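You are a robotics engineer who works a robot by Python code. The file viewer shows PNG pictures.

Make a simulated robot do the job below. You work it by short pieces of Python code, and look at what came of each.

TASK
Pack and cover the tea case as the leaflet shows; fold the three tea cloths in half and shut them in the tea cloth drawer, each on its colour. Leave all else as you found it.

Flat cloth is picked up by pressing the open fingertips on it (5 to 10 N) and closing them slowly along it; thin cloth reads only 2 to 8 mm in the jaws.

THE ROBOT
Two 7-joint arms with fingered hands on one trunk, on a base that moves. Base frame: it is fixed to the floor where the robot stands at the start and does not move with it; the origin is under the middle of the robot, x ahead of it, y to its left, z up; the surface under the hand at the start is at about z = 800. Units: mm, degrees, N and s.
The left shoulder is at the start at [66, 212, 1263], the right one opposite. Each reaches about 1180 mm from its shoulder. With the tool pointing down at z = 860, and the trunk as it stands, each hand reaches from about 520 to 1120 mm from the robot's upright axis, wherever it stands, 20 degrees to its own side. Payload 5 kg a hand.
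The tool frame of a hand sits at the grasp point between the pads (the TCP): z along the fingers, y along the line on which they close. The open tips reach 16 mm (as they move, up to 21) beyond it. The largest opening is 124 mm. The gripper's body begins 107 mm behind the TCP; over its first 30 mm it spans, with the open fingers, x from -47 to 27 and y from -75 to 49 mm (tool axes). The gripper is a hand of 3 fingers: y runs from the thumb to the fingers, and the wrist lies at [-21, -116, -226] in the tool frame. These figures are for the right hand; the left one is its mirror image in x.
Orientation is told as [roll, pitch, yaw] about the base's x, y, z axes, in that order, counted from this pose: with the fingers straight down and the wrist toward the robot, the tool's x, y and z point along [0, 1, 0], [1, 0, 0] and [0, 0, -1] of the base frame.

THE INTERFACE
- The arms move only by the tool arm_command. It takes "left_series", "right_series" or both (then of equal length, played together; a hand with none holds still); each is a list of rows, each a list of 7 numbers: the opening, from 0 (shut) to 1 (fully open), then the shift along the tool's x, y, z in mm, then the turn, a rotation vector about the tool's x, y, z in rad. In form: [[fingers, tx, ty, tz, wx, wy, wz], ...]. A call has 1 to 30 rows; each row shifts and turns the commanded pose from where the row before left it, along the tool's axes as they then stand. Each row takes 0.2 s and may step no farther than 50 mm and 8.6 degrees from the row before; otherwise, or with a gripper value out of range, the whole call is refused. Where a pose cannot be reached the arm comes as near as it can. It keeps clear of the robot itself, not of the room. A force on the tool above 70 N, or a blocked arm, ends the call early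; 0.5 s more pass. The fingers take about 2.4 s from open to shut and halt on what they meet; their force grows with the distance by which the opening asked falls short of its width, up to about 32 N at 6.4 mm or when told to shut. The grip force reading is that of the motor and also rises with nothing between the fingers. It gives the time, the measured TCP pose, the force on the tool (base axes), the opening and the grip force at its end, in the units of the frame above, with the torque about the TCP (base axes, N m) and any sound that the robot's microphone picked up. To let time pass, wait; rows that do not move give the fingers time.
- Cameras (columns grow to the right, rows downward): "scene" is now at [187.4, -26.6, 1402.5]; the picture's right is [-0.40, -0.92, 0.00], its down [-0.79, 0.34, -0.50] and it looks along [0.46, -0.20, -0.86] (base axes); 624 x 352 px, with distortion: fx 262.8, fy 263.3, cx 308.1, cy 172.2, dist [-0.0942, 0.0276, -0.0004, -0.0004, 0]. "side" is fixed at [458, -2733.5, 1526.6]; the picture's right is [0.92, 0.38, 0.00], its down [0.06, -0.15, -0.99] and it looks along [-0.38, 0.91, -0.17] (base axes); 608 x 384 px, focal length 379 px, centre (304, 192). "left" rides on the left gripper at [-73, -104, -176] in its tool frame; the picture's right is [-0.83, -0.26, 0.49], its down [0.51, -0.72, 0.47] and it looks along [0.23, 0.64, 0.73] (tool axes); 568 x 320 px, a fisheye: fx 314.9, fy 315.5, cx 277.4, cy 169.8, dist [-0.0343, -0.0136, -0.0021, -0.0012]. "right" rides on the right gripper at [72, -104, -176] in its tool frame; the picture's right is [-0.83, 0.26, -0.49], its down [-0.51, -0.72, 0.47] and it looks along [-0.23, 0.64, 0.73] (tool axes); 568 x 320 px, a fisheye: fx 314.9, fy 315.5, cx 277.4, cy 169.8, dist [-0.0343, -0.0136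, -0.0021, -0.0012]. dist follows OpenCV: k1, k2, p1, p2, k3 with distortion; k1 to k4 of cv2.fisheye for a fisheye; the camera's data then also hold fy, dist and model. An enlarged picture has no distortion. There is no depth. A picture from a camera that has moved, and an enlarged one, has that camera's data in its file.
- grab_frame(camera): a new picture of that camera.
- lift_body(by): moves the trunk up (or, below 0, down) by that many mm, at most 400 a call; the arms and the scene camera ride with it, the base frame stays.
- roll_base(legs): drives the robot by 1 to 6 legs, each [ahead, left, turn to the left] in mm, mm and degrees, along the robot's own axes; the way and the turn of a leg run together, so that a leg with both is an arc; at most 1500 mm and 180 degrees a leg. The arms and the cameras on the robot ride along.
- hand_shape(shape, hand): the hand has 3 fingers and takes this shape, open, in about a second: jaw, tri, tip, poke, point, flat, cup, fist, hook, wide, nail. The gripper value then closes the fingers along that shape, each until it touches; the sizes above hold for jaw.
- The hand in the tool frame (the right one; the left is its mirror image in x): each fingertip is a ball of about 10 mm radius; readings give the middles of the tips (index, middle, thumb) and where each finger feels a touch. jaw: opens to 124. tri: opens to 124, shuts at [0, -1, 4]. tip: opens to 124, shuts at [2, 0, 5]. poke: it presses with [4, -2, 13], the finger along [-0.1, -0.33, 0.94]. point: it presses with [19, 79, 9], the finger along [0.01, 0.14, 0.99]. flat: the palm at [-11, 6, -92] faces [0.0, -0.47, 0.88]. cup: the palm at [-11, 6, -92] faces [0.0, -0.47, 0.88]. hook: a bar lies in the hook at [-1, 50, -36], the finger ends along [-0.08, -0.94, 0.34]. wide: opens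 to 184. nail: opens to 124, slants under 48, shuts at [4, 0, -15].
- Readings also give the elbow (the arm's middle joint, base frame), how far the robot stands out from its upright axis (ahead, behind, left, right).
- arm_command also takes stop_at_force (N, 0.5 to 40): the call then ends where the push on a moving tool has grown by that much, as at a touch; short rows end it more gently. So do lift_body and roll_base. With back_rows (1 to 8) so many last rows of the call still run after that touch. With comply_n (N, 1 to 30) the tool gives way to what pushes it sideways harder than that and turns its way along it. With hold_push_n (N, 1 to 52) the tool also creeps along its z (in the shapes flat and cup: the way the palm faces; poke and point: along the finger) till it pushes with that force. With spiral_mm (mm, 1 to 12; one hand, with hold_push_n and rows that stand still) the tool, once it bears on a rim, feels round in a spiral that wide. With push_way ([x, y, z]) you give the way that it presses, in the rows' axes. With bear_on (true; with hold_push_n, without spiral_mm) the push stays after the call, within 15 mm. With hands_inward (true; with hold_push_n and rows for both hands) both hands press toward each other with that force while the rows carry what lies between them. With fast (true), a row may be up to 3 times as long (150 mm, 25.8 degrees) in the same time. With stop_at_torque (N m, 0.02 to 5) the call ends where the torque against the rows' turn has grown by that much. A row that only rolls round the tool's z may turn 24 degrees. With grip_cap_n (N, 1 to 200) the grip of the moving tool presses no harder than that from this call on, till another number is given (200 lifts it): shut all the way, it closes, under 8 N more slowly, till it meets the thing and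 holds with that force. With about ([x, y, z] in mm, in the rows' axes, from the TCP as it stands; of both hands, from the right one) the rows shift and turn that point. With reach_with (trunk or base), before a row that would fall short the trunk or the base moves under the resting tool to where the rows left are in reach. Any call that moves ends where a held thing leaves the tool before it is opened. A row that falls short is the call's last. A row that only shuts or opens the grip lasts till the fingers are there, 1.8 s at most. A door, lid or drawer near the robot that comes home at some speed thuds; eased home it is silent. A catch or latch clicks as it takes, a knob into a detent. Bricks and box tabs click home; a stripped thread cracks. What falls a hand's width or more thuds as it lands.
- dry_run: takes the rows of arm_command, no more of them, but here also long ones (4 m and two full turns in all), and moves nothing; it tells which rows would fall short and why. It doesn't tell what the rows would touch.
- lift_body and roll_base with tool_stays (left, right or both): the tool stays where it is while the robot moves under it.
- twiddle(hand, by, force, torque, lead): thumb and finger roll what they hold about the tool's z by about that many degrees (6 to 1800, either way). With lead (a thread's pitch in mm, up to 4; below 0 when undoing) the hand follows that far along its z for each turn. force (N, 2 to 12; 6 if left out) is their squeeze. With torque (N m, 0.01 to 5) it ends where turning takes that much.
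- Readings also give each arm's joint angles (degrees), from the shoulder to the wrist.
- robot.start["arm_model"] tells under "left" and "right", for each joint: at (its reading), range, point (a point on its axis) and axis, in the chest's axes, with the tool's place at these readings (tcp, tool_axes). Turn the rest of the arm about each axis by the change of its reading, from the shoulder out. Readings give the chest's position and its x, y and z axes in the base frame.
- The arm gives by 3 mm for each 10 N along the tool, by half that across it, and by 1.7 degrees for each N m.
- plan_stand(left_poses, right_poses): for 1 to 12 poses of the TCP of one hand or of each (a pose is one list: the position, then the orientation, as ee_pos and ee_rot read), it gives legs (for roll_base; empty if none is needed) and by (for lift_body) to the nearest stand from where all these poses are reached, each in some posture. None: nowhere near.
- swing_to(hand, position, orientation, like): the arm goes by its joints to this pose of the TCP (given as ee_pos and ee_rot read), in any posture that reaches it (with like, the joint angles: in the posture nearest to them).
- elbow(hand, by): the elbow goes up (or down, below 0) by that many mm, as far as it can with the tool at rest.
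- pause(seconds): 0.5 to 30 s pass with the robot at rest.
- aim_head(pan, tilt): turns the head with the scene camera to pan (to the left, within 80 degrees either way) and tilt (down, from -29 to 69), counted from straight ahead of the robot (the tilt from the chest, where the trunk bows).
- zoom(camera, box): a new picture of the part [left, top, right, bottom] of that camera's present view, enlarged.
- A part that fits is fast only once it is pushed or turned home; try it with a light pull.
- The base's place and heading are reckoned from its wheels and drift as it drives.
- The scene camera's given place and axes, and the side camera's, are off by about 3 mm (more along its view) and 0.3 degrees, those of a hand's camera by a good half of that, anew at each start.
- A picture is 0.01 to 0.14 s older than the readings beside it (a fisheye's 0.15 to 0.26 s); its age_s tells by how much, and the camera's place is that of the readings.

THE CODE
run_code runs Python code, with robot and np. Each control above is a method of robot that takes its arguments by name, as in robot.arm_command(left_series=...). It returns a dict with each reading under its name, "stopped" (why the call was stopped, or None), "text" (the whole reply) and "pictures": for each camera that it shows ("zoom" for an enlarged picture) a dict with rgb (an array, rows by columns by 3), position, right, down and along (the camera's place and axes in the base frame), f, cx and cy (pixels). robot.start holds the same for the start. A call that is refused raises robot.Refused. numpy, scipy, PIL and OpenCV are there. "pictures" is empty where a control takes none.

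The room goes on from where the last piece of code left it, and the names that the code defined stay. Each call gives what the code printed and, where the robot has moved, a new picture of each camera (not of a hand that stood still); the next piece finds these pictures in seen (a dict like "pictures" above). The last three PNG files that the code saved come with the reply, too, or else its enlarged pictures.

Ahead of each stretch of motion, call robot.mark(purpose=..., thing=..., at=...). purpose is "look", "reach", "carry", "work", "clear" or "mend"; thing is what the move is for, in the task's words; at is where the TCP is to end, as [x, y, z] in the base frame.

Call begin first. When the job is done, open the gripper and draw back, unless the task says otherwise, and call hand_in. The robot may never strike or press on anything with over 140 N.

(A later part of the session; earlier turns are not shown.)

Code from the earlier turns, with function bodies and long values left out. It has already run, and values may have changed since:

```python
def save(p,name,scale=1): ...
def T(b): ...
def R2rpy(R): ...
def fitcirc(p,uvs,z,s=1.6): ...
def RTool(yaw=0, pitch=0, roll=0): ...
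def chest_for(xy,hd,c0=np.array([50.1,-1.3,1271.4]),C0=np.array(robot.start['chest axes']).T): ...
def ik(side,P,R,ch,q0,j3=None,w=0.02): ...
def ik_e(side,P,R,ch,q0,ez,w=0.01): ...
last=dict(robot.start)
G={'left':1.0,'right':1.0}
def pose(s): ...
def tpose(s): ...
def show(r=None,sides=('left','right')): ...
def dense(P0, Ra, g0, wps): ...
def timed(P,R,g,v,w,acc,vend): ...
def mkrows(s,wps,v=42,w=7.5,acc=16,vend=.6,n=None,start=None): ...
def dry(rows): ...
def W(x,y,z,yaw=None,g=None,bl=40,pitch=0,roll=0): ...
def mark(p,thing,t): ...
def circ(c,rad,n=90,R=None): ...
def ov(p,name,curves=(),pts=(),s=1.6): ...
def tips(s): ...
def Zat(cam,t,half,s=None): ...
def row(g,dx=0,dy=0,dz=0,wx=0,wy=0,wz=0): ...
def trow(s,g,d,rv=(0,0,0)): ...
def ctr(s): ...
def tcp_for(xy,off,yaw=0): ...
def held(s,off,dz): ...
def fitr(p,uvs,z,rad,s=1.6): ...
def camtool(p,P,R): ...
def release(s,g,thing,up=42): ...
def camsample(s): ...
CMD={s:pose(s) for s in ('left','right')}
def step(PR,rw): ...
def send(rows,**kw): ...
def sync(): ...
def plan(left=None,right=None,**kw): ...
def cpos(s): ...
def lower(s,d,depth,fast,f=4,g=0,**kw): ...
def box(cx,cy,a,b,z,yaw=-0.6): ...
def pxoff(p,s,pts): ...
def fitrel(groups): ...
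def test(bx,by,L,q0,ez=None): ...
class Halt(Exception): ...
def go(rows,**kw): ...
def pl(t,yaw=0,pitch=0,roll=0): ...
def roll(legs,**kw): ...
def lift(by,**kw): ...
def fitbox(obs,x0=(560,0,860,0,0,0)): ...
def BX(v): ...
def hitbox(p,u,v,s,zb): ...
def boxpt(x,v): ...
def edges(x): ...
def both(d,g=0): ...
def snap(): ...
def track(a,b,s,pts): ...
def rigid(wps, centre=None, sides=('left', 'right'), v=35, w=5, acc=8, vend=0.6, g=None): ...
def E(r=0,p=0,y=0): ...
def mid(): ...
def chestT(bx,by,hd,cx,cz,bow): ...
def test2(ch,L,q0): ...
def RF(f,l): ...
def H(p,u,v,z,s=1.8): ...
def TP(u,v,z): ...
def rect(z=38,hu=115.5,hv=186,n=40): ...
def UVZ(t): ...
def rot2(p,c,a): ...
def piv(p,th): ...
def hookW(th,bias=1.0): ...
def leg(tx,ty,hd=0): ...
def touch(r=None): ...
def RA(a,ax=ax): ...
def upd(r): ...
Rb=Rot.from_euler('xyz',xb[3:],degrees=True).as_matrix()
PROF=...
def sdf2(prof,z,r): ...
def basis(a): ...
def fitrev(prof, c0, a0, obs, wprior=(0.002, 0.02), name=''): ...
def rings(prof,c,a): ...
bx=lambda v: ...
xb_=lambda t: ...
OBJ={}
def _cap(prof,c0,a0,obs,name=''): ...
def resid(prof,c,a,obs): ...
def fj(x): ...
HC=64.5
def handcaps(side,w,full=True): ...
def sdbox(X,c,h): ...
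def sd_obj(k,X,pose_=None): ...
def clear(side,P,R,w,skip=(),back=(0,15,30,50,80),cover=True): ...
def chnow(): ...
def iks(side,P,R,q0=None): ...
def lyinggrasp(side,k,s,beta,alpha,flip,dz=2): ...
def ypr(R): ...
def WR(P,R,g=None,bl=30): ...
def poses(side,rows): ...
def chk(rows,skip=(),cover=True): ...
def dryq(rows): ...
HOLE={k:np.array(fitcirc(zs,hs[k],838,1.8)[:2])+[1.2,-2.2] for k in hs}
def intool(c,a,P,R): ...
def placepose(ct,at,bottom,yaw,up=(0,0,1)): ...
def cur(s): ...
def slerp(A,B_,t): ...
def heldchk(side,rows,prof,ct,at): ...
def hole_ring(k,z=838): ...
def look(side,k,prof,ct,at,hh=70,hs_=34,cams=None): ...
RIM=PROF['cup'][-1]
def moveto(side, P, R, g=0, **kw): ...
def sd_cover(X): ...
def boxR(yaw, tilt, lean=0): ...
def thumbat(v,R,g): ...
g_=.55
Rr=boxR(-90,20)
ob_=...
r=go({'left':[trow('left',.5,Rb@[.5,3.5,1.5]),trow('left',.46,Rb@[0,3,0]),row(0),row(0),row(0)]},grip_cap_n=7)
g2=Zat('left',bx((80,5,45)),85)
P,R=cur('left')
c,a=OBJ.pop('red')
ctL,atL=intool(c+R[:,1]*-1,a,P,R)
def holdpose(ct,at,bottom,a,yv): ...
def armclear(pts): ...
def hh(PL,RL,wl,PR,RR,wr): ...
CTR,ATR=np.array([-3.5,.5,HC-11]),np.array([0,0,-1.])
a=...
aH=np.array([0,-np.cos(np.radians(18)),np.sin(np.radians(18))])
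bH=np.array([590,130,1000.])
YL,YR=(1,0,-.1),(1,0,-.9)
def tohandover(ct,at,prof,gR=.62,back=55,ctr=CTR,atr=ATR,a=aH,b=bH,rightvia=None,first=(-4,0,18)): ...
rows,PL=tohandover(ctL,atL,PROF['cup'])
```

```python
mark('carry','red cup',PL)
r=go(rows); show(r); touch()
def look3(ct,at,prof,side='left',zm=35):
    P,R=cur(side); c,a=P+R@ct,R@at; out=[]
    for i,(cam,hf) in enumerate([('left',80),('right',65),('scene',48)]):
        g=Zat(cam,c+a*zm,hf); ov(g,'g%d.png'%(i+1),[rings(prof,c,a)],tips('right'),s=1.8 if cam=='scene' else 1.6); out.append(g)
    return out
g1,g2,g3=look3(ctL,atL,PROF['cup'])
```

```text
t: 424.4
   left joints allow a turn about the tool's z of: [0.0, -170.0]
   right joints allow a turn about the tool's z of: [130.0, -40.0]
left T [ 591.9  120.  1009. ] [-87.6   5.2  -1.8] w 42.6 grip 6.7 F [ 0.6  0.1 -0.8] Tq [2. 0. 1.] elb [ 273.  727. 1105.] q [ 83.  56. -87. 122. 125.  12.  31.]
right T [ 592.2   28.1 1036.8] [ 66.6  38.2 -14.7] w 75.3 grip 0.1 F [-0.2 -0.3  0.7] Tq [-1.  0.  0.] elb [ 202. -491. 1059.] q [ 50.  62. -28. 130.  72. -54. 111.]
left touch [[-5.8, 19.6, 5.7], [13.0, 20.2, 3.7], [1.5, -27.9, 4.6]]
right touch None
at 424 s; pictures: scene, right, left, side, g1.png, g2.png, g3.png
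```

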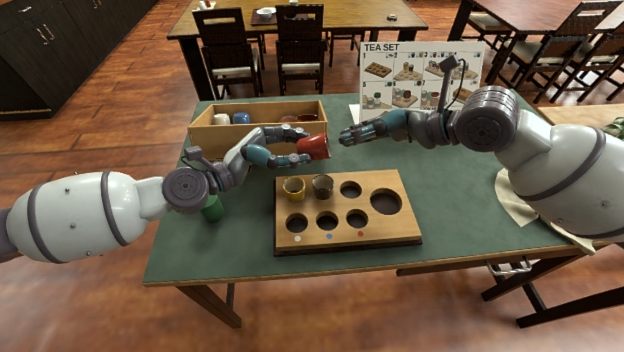

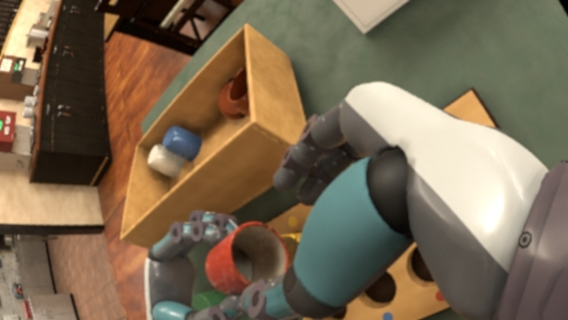

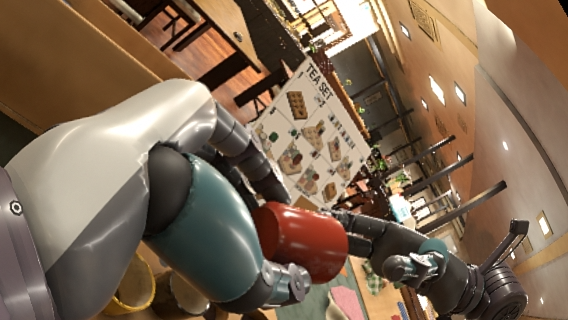

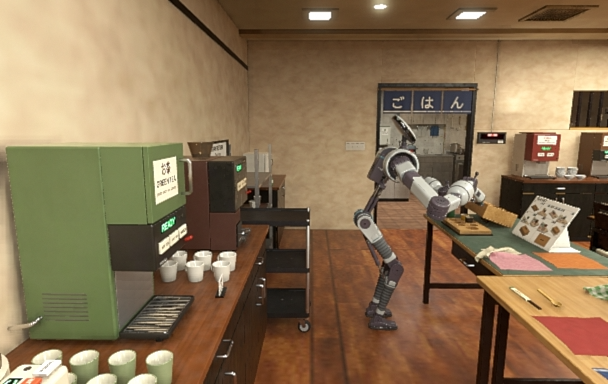

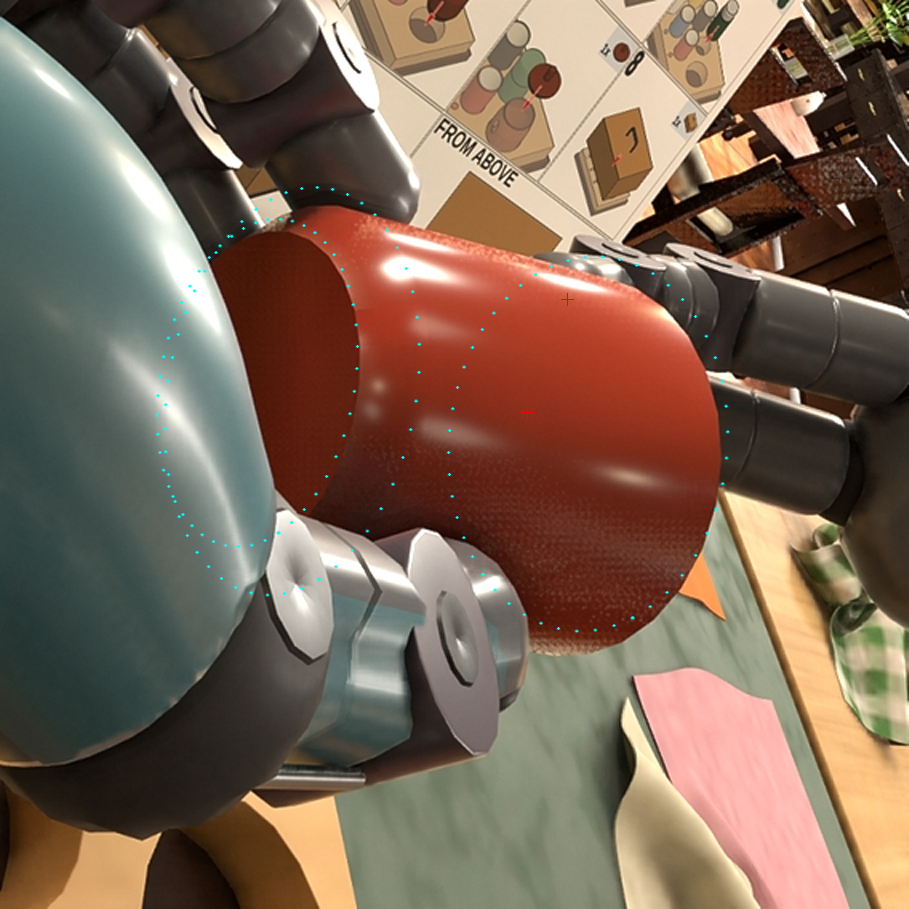

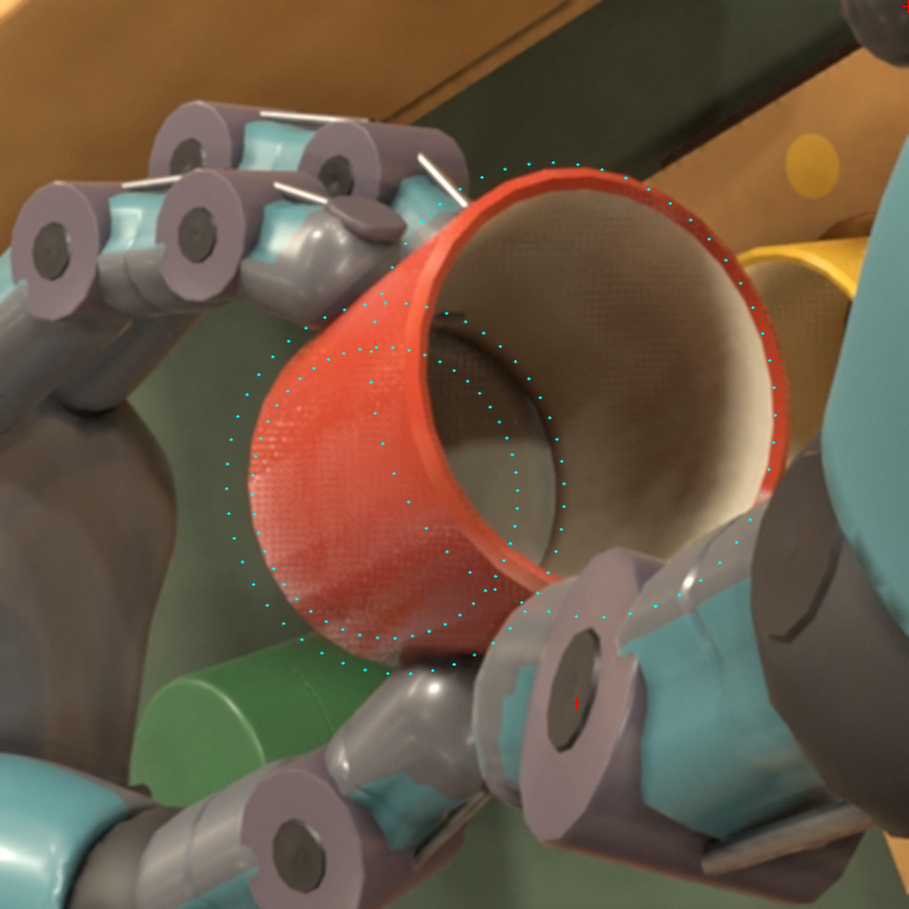

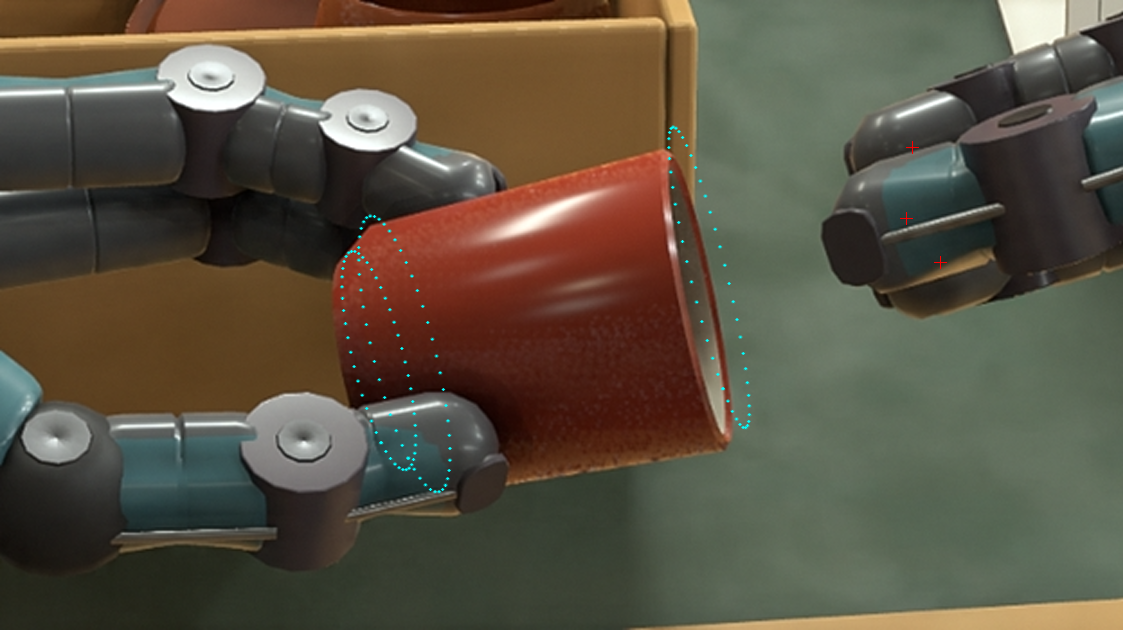

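```python
oL=[(g1,1.6,[(215,262),(275,231),(330,255),(358,340),(352,440),(320,505)],PROF['cup'][0]),(g1,1.6,[(345,208),(470,240),(600,275),(670,320),(712,400),(718,490),(685,580),(630,637),(560,655)])]
oR=[(g2,1.6,[(406,350),(425,260),(480,195),(570,167),(660,190),(740,265),(785,370),(785,465),(425,460),(470,540),(530,588)],RIM),(g2,1.6,[(380,277),(310,340),(262,410),(249,490),(275,580),(350,652)])]
P,R=cur('left'); c0,a0=P+R@ctL,R@atL; print(c0,a0*100)
fitrev(PROF['cup'],c0,a0,oL,name='L'); fitrev(PROF['cup'],c0,a0,oR,name='R'); c,a=fitrev(PROF['cup'],c0,a0,oL+oR,name='both')
def takeover(c,a,ctr=CTR,atr=ATR,g=.62,cap=7,yr=None):
    PR,RR=holdpose(ctr,atr,c,a,YR if yr is None else yr); Pn,Rn=cur('right'); print('approach',Rn.T@(PR-Pn),'hh',hh(*cur('left'),last['left_width']+8,PR,RR,70))
    CMD['right']=pose('right'); rows=plan(right=[WR(PR-RR[:,2]*28,RR,g,8),WR(PR,RR,g-.02)],v=12,acc=4); dryq(rows)
    r=send(rows,stop_at_force=3); show(r); touch(); print('left to go',RR.T@(PR-cur('right')[0]))
    if r['stopped'] or 'short' in r['text']: raise Halt('approach')
    r=go({'right':[row(0),row(0),row(0)]},grip_cap_n=cap); show(r); touch(); return r
mark('reach','red cup',c+a*53)
r=takeover(c,a)
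```

```text
[ 590.   130.4 1001.1] [ -1.  -95.2  30.7]
L bottom [587.3, 132.1, 1001.3] axis [-0.011, -0.965, 0.263] rms 0.21 max 0.3
R bottom [590.0, 133.3, 995.4] axis [-0.012, -0.958, 0.286] rms 0.20 max 0.4
both bottom [588.9, 129.0, 999.9] axis [-0.016, -0.96, 0.28] rms 0.55 max 1.2
approach [-3.1 -0.1 53.8] hh 19.0
{'right': 8} ['every row is in reach']
   t: 427.1
   right joints allow a turn about the tool's z of: [130.0, -360.0]
left T [ 592.5  120.3 1008.4] [-87.6   5.1  -1.2] w 42.6 grip 7.0 F [-0.1 -0.1 -0.8] Tq [ 0. -2.  3.] elb [ 272.  728. 1108.] q [ 84.  56. -88. 122. 126.  13.  31.]
right T [ 590.   78. 1018.] [ 69.2  38.6 -14.3] w 74.3 grip 0.1 F [ 0.5 -0.1 -0.8] Tq [3. 1. 0.] elb [ 223. -456. 1013.] q [ 50.  55. -32. 131.  62. -55. 117.]
left touch [[-6.4, 19.9, 5.8], [12.6, 19.6, 3.5], [1.5, -28.0, 5.0]]
right touch None
left to go [-0.1  0.   0.6]
   t: 429.1
   right joints allow a turn about the tool's z of: [130.0, -360.0]
left T [ 592.3  120.3 1008.5] [-87.5   5.2  -1.2] w 42.4 grip 7.0 F [-0.6 -1.  -1. ] Tq [-1. -6.  0.] elb [ 272.  728. 1108.] q [ 84.  56. -88. 122. 126.  13.  31.]
right T [ 590.2   77.4 1018. ] [ 69.1  38.6 -14.3] w 46.0 grip 7.3 F [ 0.4 -0.7 -1.4] Tq [-3.  2. -2.] elb [ 223. -456. 1013.] q [ 50.  55. -32. 131.  62. -55. 117.]
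left touch [[-6.7, 20.1, 5.2], [12.5, 20.3, 3.9], [1.7, -28.2, 5.5]]
right touch [[6.1, 25.1, 4.9], [-12.6, 25.2, 3.8], [-1.7, -27.2, 3.3]]
at 429 s; pictures: scene, right, side
```

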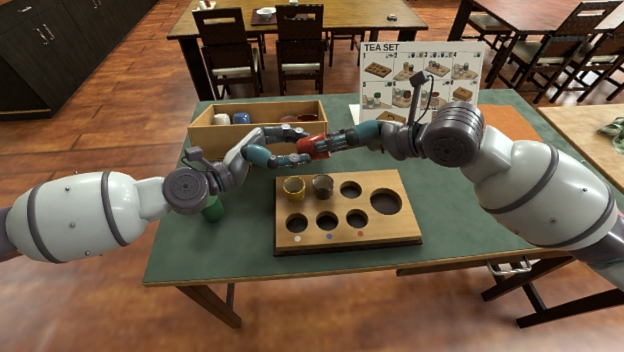

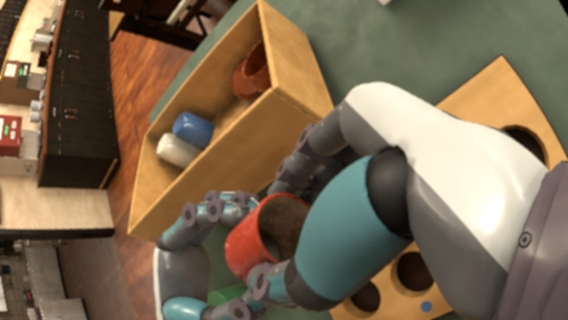

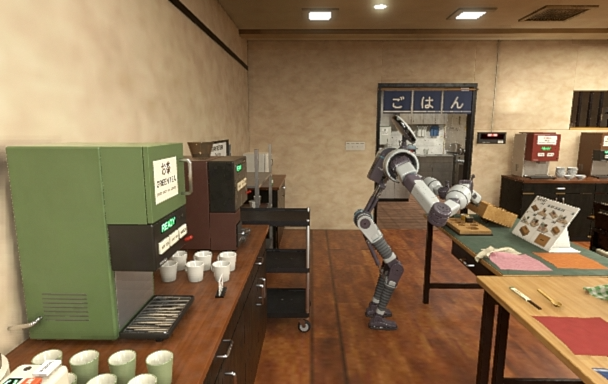

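```python
def afterhandover(k,yaw,leftway,gL=.56,ctr=CTR,atr=ATR,prof=None,thing=None,hover=850,xy=None):
    assert last.get('right_touch') and sum(t is not None for t in last['right_touch'])>=2 and last['right_grip_force']>4
    r=send({'left':[row(gL)]}); show(r); touch()
    assert last.get('right_touch') and last['right_grip_force']>4 and not last.get('left_touch')
    sync(); G['left']=gL; G['right']=0; PL,RL=cur('left'); PR,RR=cur('right')
    Ph,Rh=placepose(ctr,atr,(*(HOLE[k] if xy is None else xy),hover),yaw)
    rows=plan(left=[WR(PL-RL[:,2]*45,RL,gL,20)]+leftway(PL,RL),right=[WR(PR-RR[:,2]*25,RR,0,15),WR((.5*PR[0]+.5*Ph[0],min(Ph[1],PR[1]-30),1005),slerp(RR,Rh,.7),0,50),WR(Ph+[0,0,45],Rh,0,20),WR(Ph,Rh,0)],w=6)
    chk(rows); heldchk('right',rows,prof or PROF['cup'],ctr,atr); dryq(rows); return rows,Ph
for k in HOLE:
    if k not in('yellow',): HOLE[k]=HOLE[k]+[-.5,1.7]
Pp=thumbat((78,115.5,92),Rr,g_)
rows,Ph=afterhandover('red',0,lambda PL,RL:[WR((660,260,1070),slerp(RL,Rr,.45),.55,70),WR(Pp+[-30,0,110],Rr,.55,60),WR(Pp,Rr,.55)])
```

```text
t: 430.6
   left joints allow a turn about the tool's z of: [0.0, -170.0]
left T [ 592.5  120.2 1008.7] [-87.6   5.2  -1.1] w 68.5 grip 0.0 F [-0.6  1.2  0.7] Tq [-3.  1. -3.] elb [ 272.  728. 1108.] q [ 84.  56. -88. 122. 126.  13.  31.]
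right T [ 590.    77.4 1017.9] [ 69.1  38.6 -14.3] w 45.9 grip 6.9 F [ 0.5  0.  -0.4] Tq [-1.  1.  0.] elb [ 223. -456. 1013.] q [ 50.  55. -32. 131.  62. -55. 117.]
left touch None
right touch [[6.4, 25.5, 5.5], [-12.9, 25.3, 3.7], [-2.5, -26.8, 3.0]]
left 27 rows; nearest {'cover': (2.8, 27), 'white': (19.5, 27), 'blue': (18.5, 27)}
right 27 rows; nearest {}
hand to hand 41 row 1
held {}
{'left': 27, 'right': 27} ['every row is in reach']
at 431 s; pictures: scene, left, side
```

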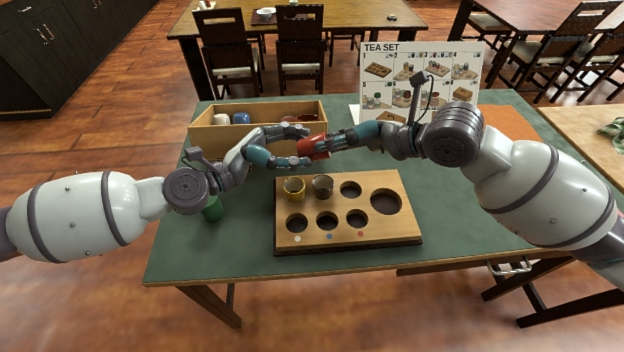

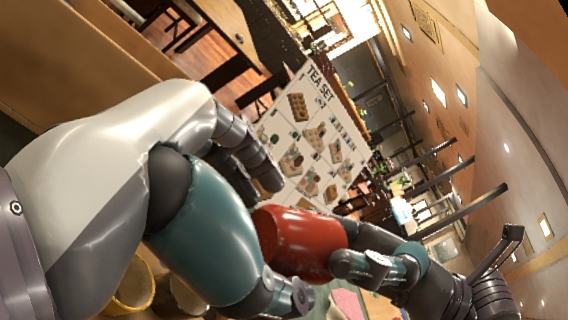

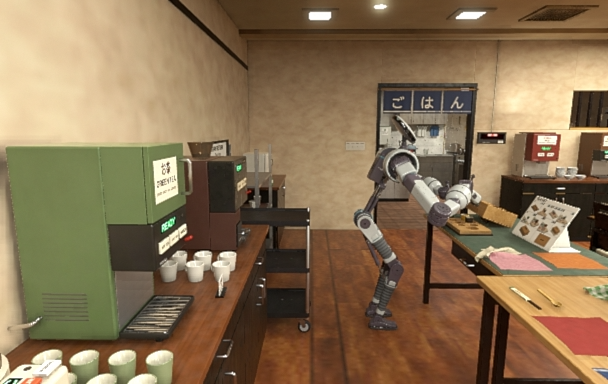

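```python
mark('carry','red cup',Ph-[0,0,38])
r=go(rows); show(r); touch()
g1,g2=look('right','red',PROF['cup'],CTR,ATR,85,26)
g3=Zat('left',bx((80,95,55)),80); ov(g3,'g3.png',[rings(PROF['cup'],*OBJ[k]) for k in ('blue','white')],tips('left'))
```

```text
t: 436.5
   left joints allow a turn about the tool's z of: [10.0, -210.0]
   right joints allow a turn about the tool's z of: [70.0, -260.0]
left T [888.8 312.5 907.2] [ -1.    0.  -88.6] w 68.3 grip 0.0 F [ 0.2 -0.3  0.7] Tq [ 3.  1. -2.] elb [ 474.  495. 1138.] q [ 97.  20. -60.  40.  97. -84. -77.]
right T [508.7  -1.  901.5] [ 0.   0.1 -0.3] w 44.5 grip 6.8 F [-0.3 -0.5 -0.8] Tq [-0. -1.  0.] elb [ 285. -443. 1052.] q [ 67.  55. -61. 142.  28. -94.  75.]
left touch None
right touch [[6.0, 24.7, 5.0], [-12.5, 24.7, 4.9], [-3.4, -26.5, 4.7]]
at 437 s; pictures: scene, right, left, side, g1.png, g2.png, g3.png
```

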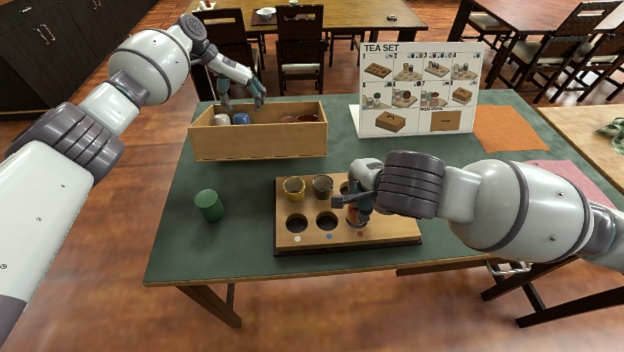

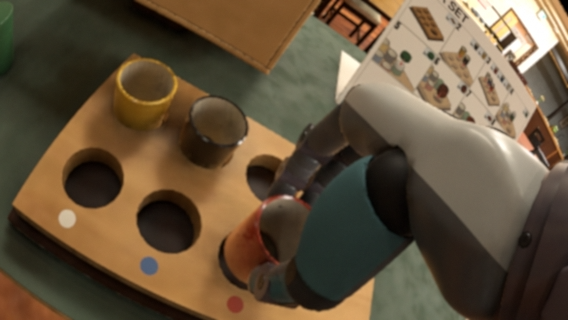

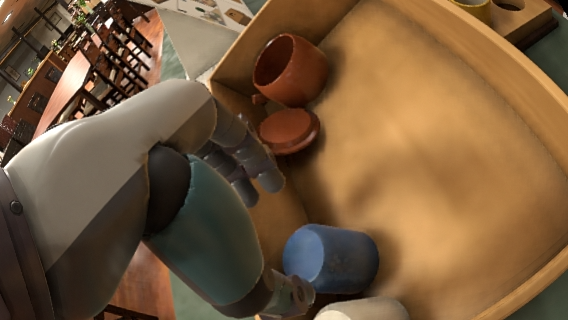

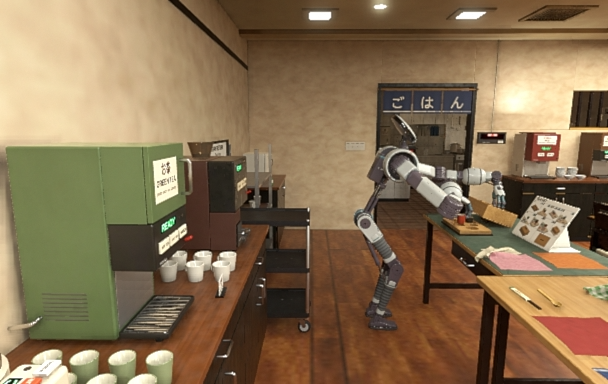

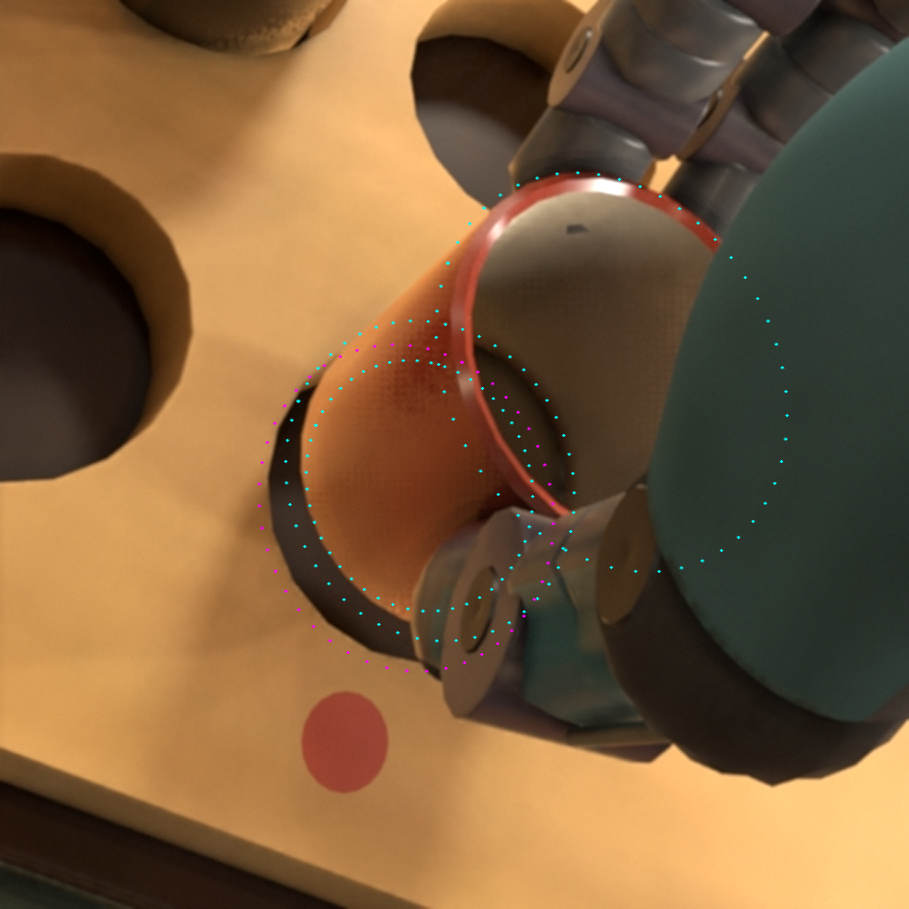

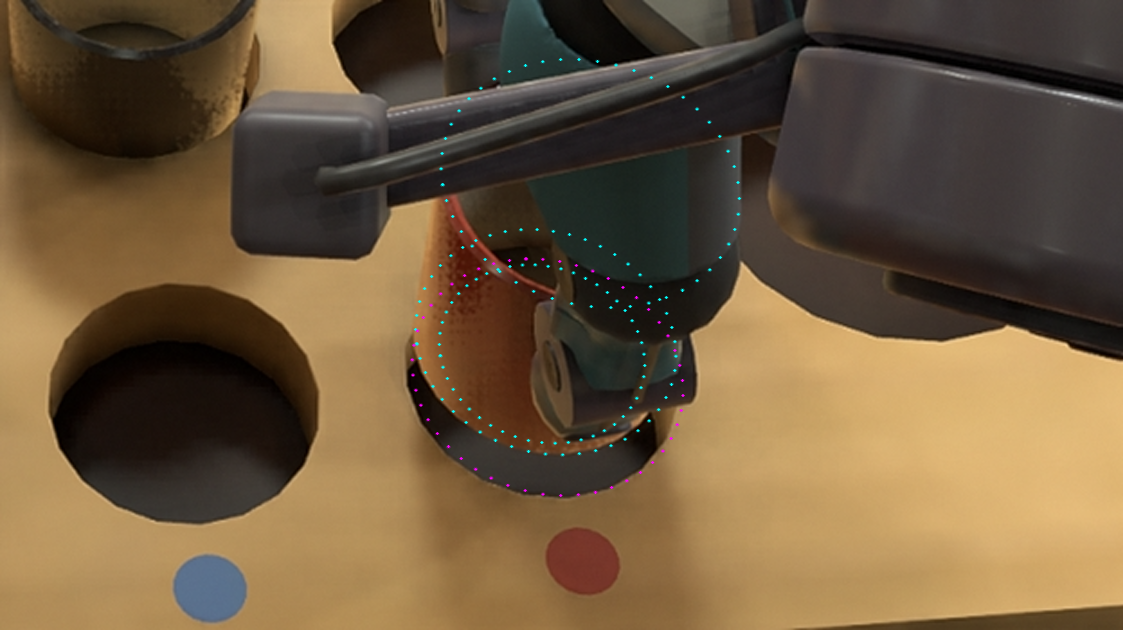

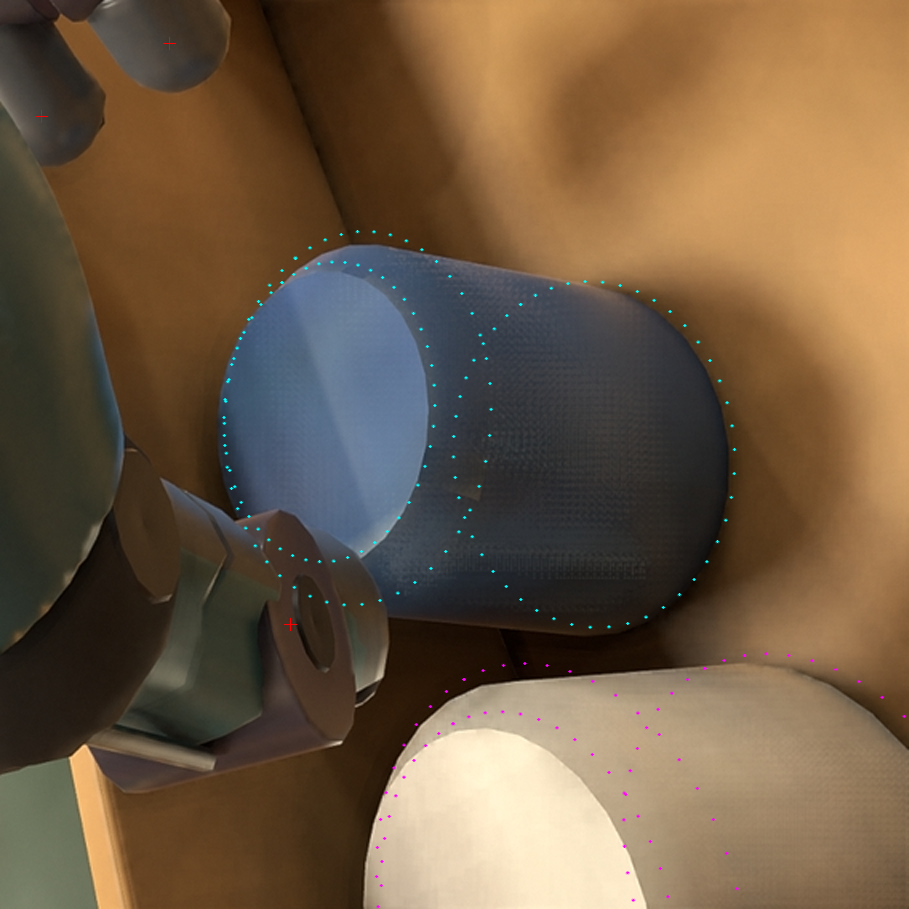

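```python
def putdown(side,k,d,ct,thing,g=.55,floor=811,f=3):
    P,R=cur(side); b=P+R@ct
    r=lower(side,d,b[2]-floor+2,15,f=f); show(r,(side,)); P,R=cur(side); b=P+R@ct; print('bottom',b)
    if b[2]>floor+5: raise Halt('not down')
    r=release(side,g,thing); show(r,(side,)); touch(); OBJ[k]=(np.array([*HOLE[k],812.]),np.array([0,0,1.]))
putdown('right','red',(.7,-1.6),CTR,'red cup')
g2=Zat('scene',(*HOLE['red'],850),40); save(g2,'g2.png',1.8)
```

```text
STOPPED stopped in row 15 (right hand): the force on the tool changed by as much as was asked; the commanded pose now lies on the row's line, as far along as the tool got
   t: 440.1
   right joints allow a turn about the tool's z of: [30.0, -260.0]
   stopped in row 15 (right hand): the force on the tool changed by as much as was asked; the commanded pose now lies on the row's line, as far along as the tool got
right T [507.9  -5.8 868.2] [ 0.   0.1 -0.3] w 44.8 grip 7.2 F [-0.2 -0.2  0.6] Tq [ 3. -3.  2.] elb [ 270. -448. 1043.] q [ 64.  56. -63. 140.  24. -90.  75.]
bottom [508.3  -9.3 814.7]
   t: 441.6
   right joints allow a turn about the tool's z of: [30.0, -260.0]
right T [507.9  -5.9 868.1] [ 0.   0.1 -0.3] w 66.7 grip 0.1 F [ 0.  -0.5 -1.1] Tq [ 2.  2. -1.] elb [ 270. -448. 1043.] q [ 64.  56. -63. 140.  24. -90.  75.]
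left touch None
right touch None
at 442 s; pictures: scene, right, side, g2.png
```

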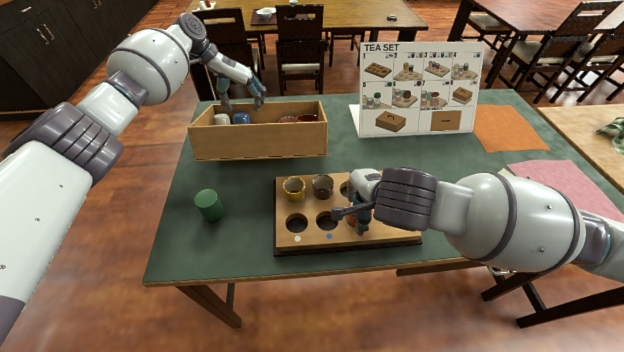

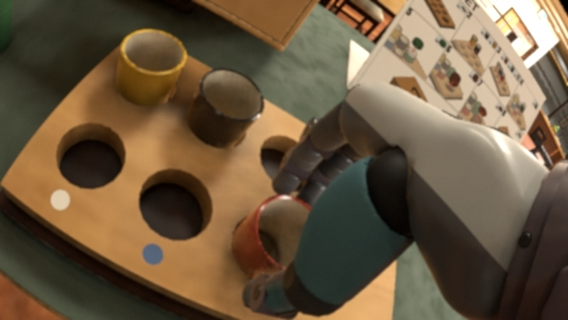

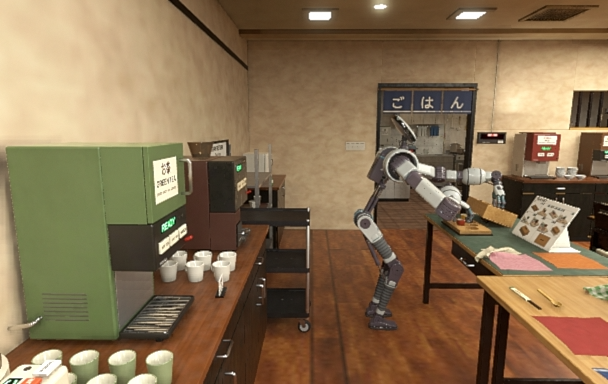

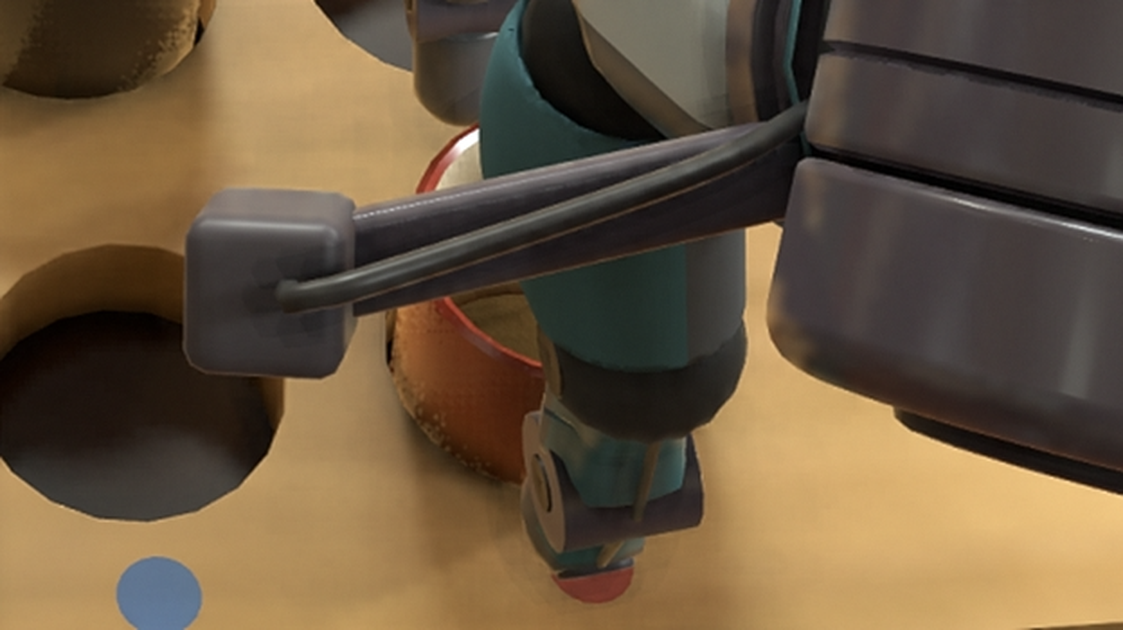

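```python
CMD['left']=pose('left'); G['left']=.55; mark('reach','blue cup',thumbat((81,106,50.5),Rr,g_))
rows=plan(left=[WR(thumbat(v,Rr,g_),Rr,g_,3) for v in [(79,117,71.5),(80,108,65.5),(80.5,97,58),(80.5,105,50.5)]],v=7,acc=4); print(len(rows['left']))
r=send(rows,stop_at_force=4); show(r,('left',)); touch(); print([xb_(T(t)) for t in tips('left')])
g2=Zat('left',bx((80,65,45)),85); ov(g2,'g2.png',[rings(PROF['cup'],bx((84,63,65.8)),-Rb[:,2])],tips('left'))
```

```text
10
STOPPED stopped in row 7 (left hand): the force on the tool changed by as much as was asked; the commanded pose now lies on the row's line, as far along as the tool got
   t: 443.7
   left joints allow a turn about the tool's z of: [20.0, -210.0]
   stopped in row 7 (left hand): the force on the tool changed by as much as was asked; the commanded pose now lies on the row's line, as far along as the tool got
left T [881.2 307.9 885.9] [ -1.    0.1 -88.7] w 68.3 grip 0.1 F [0.6 0.6 1.8] Tq [ 6.  3. -4.] elb [ 466.  498. 1121.] q [ 95.  20. -59.  42.  96. -82. -77.]
left touch [None, None, [-1.4, -38.6, 9.3]]
right touch None
[array([72.1, 22.9, 63.6]), array([95.1, 22.5, 72.5]), array([ 79.8, 113.2,  69.5])]
at 444 s; pictures: scene, left, side, g2.png
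```

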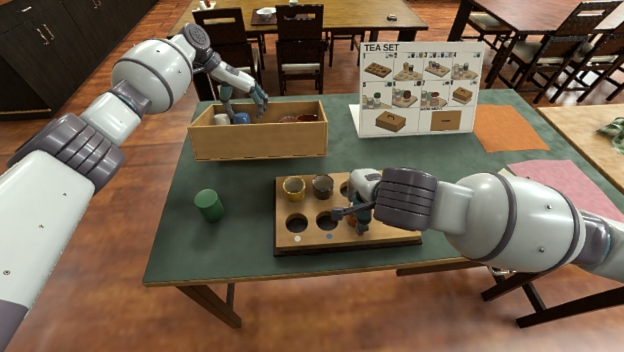

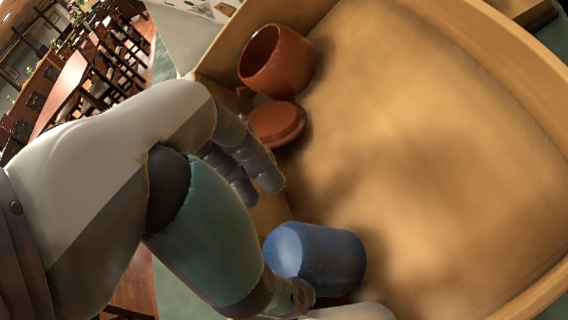

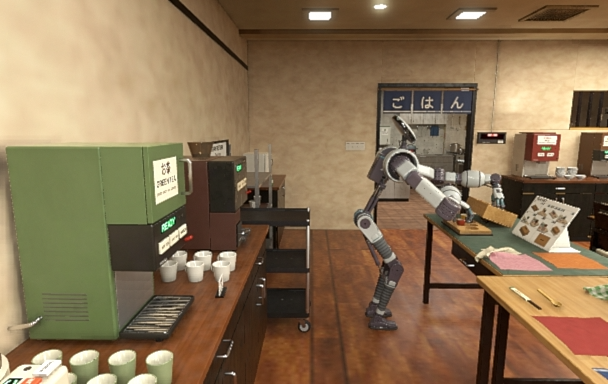

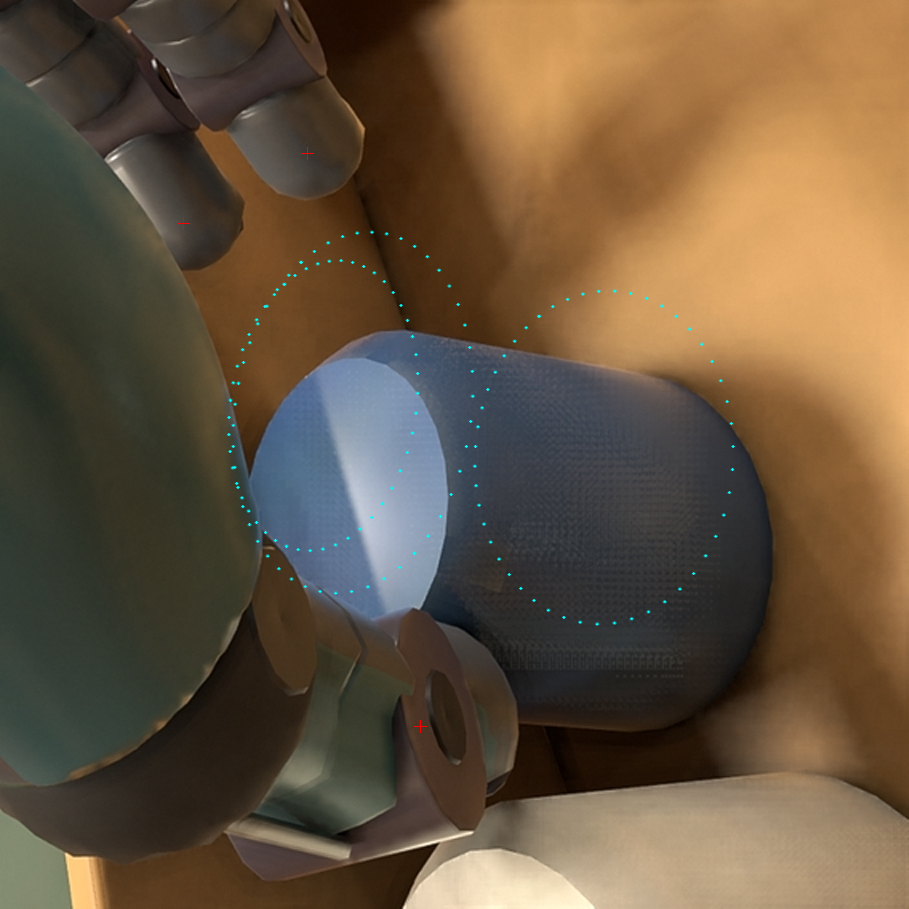

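```python
CMD['left']=pose('left')
rows=plan(left=[WR(thumbat(v,Rr,g_),Rr,g_,3) for v in [(79.8,91,69.3)]],v=6,acc=3)
r=send(rows,stop_at_force=6); show(r,('left',)); touch(); print([xb_(T(t)) for t in tips('left')])
g2=Zat('left',bx((80,65,45)),85); ov(g2,'g2.png',[rings(PROF['cup'],bx((84,63,65.8)),-Rb[:,2])],tips('left'))
```

```text
STOPPED stopped in row 6 (left hand): the force on the tool changed by as much as was asked; the commanded pose now lies on the row's line, as far along as the tool got
   t: 445.3
   left joints allow a turn about the tool's z of: [20.0, -210.0]
   stopped in row 6 (left hand): the force on the tool changed by as much as was asked; the commanded pose now lies on the row's line, as far along as the tool got
left T [881.4 292.5 887.5] [ -0.8   0.5 -88.3] w 66.9 grip 0.0 F [-1.2  2.4  3.5] Tq [11.  0.  7.] elb [ 468.  492. 1118.] q [ 95.  20. -59.  43.  95. -82. -75.]
left touch [None, None, [0.0, -37.6, 10.2]]
right touch None
[array([71.8,  7.4, 64.9]), array([94.7,  7.2, 73.8]), array([77.8, 94.8, 70.6])]
at 445 s; pictures: scene, left, side, g2.png
```

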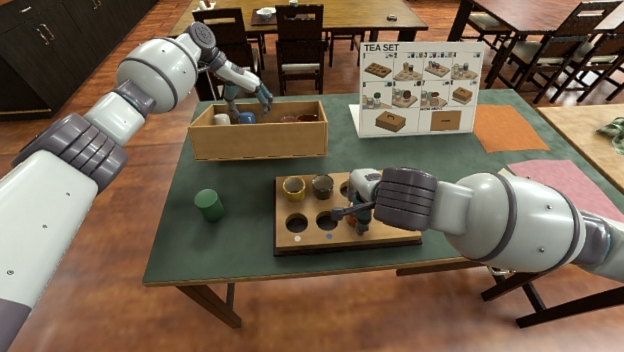

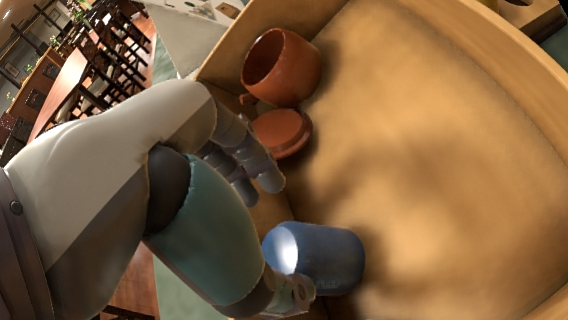

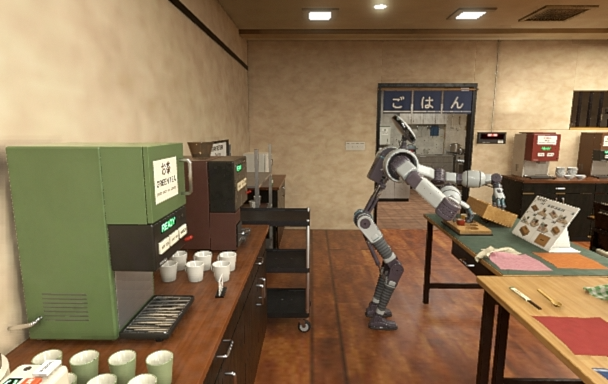

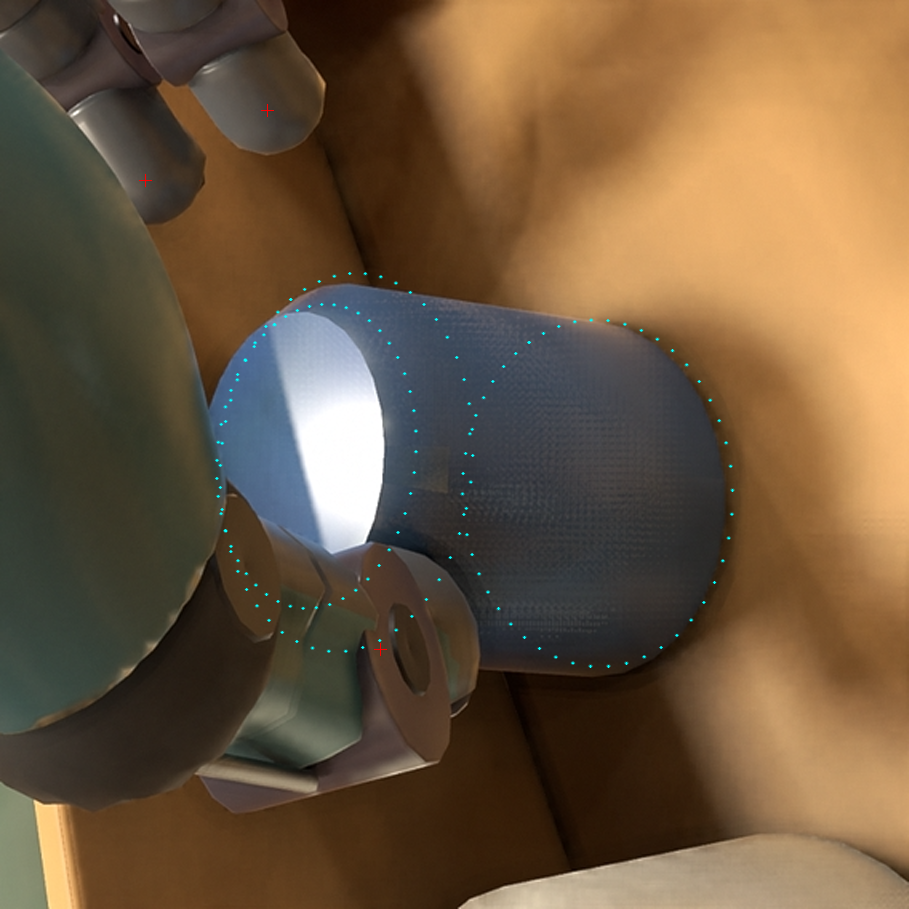

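```python
CMD['left']=pose('left')
rows=plan(left=[WR(thumbat(v,Rr,g_),Rr,g_,4) for v in [(79.5,106,70),(81,108,50)]],v=8,acc=4)
r=send(rows,stop_at_force=7); show(r,('left',)); touch(); print([xb_(T(t)) for t in tips('left')])
g2=Zat('left',bx((80,65,45)),85); ov(g2,'g2.png',[rings(PROF['cup'],bx((84,65,65.8)),-Rb[:,2])],tips('left'))
if not r['stopped']:
    r=go({'left':[row(0),row(0),row(0)]},grip_cap_n=7); show(r,('left',)); touch()
    g1=Zat('left',bx((80,65,45)),85); ov(g1,'g1.png',[rings(PROF['cup'],bx((84,65,65.8)),-Rb[:,2])],tips('left'))
```

```text
t: 447.2
   left joints allow a turn about the tool's z of: [20.0, -210.0]
left T [877.3 303.9 866.5] [ -1.4  -0.1 -88.1] w 68.7 grip 0.0 F [ 0.  -0.2 -0.1] Tq [0. 1. 0.] elb [ 460.  497. 1109.] q [ 93.  20. -58.  42.  95. -82. -76.]
left touch None
right touch None
[array([75.7, 18.9, 44.4]), array([98.7, 18.7, 53.1]), array([ 84. , 107.9,  47.5])]
   t: 449.6
   left joints allow a turn about the tool's z of: [20.0, -210.0]
left T [877.  304.5 866.2] [ -1.5  -0.1 -88.2] w 41.1 grip 7.5 F [-0.3 -0.1 -0.2] Tq [3. 1. 0.] elb [ 460.  497. 1109.] q [ 93.  20. -58.  42.  95. -82. -76.]
left touch [[-7.0, 16.8, 6.6], [13.0, 15.9, 4.1], [0.0, -33.3, 4.7]]
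right touch None
at 450 s; pictures: scene, left, side, g2.png, g1.png
```

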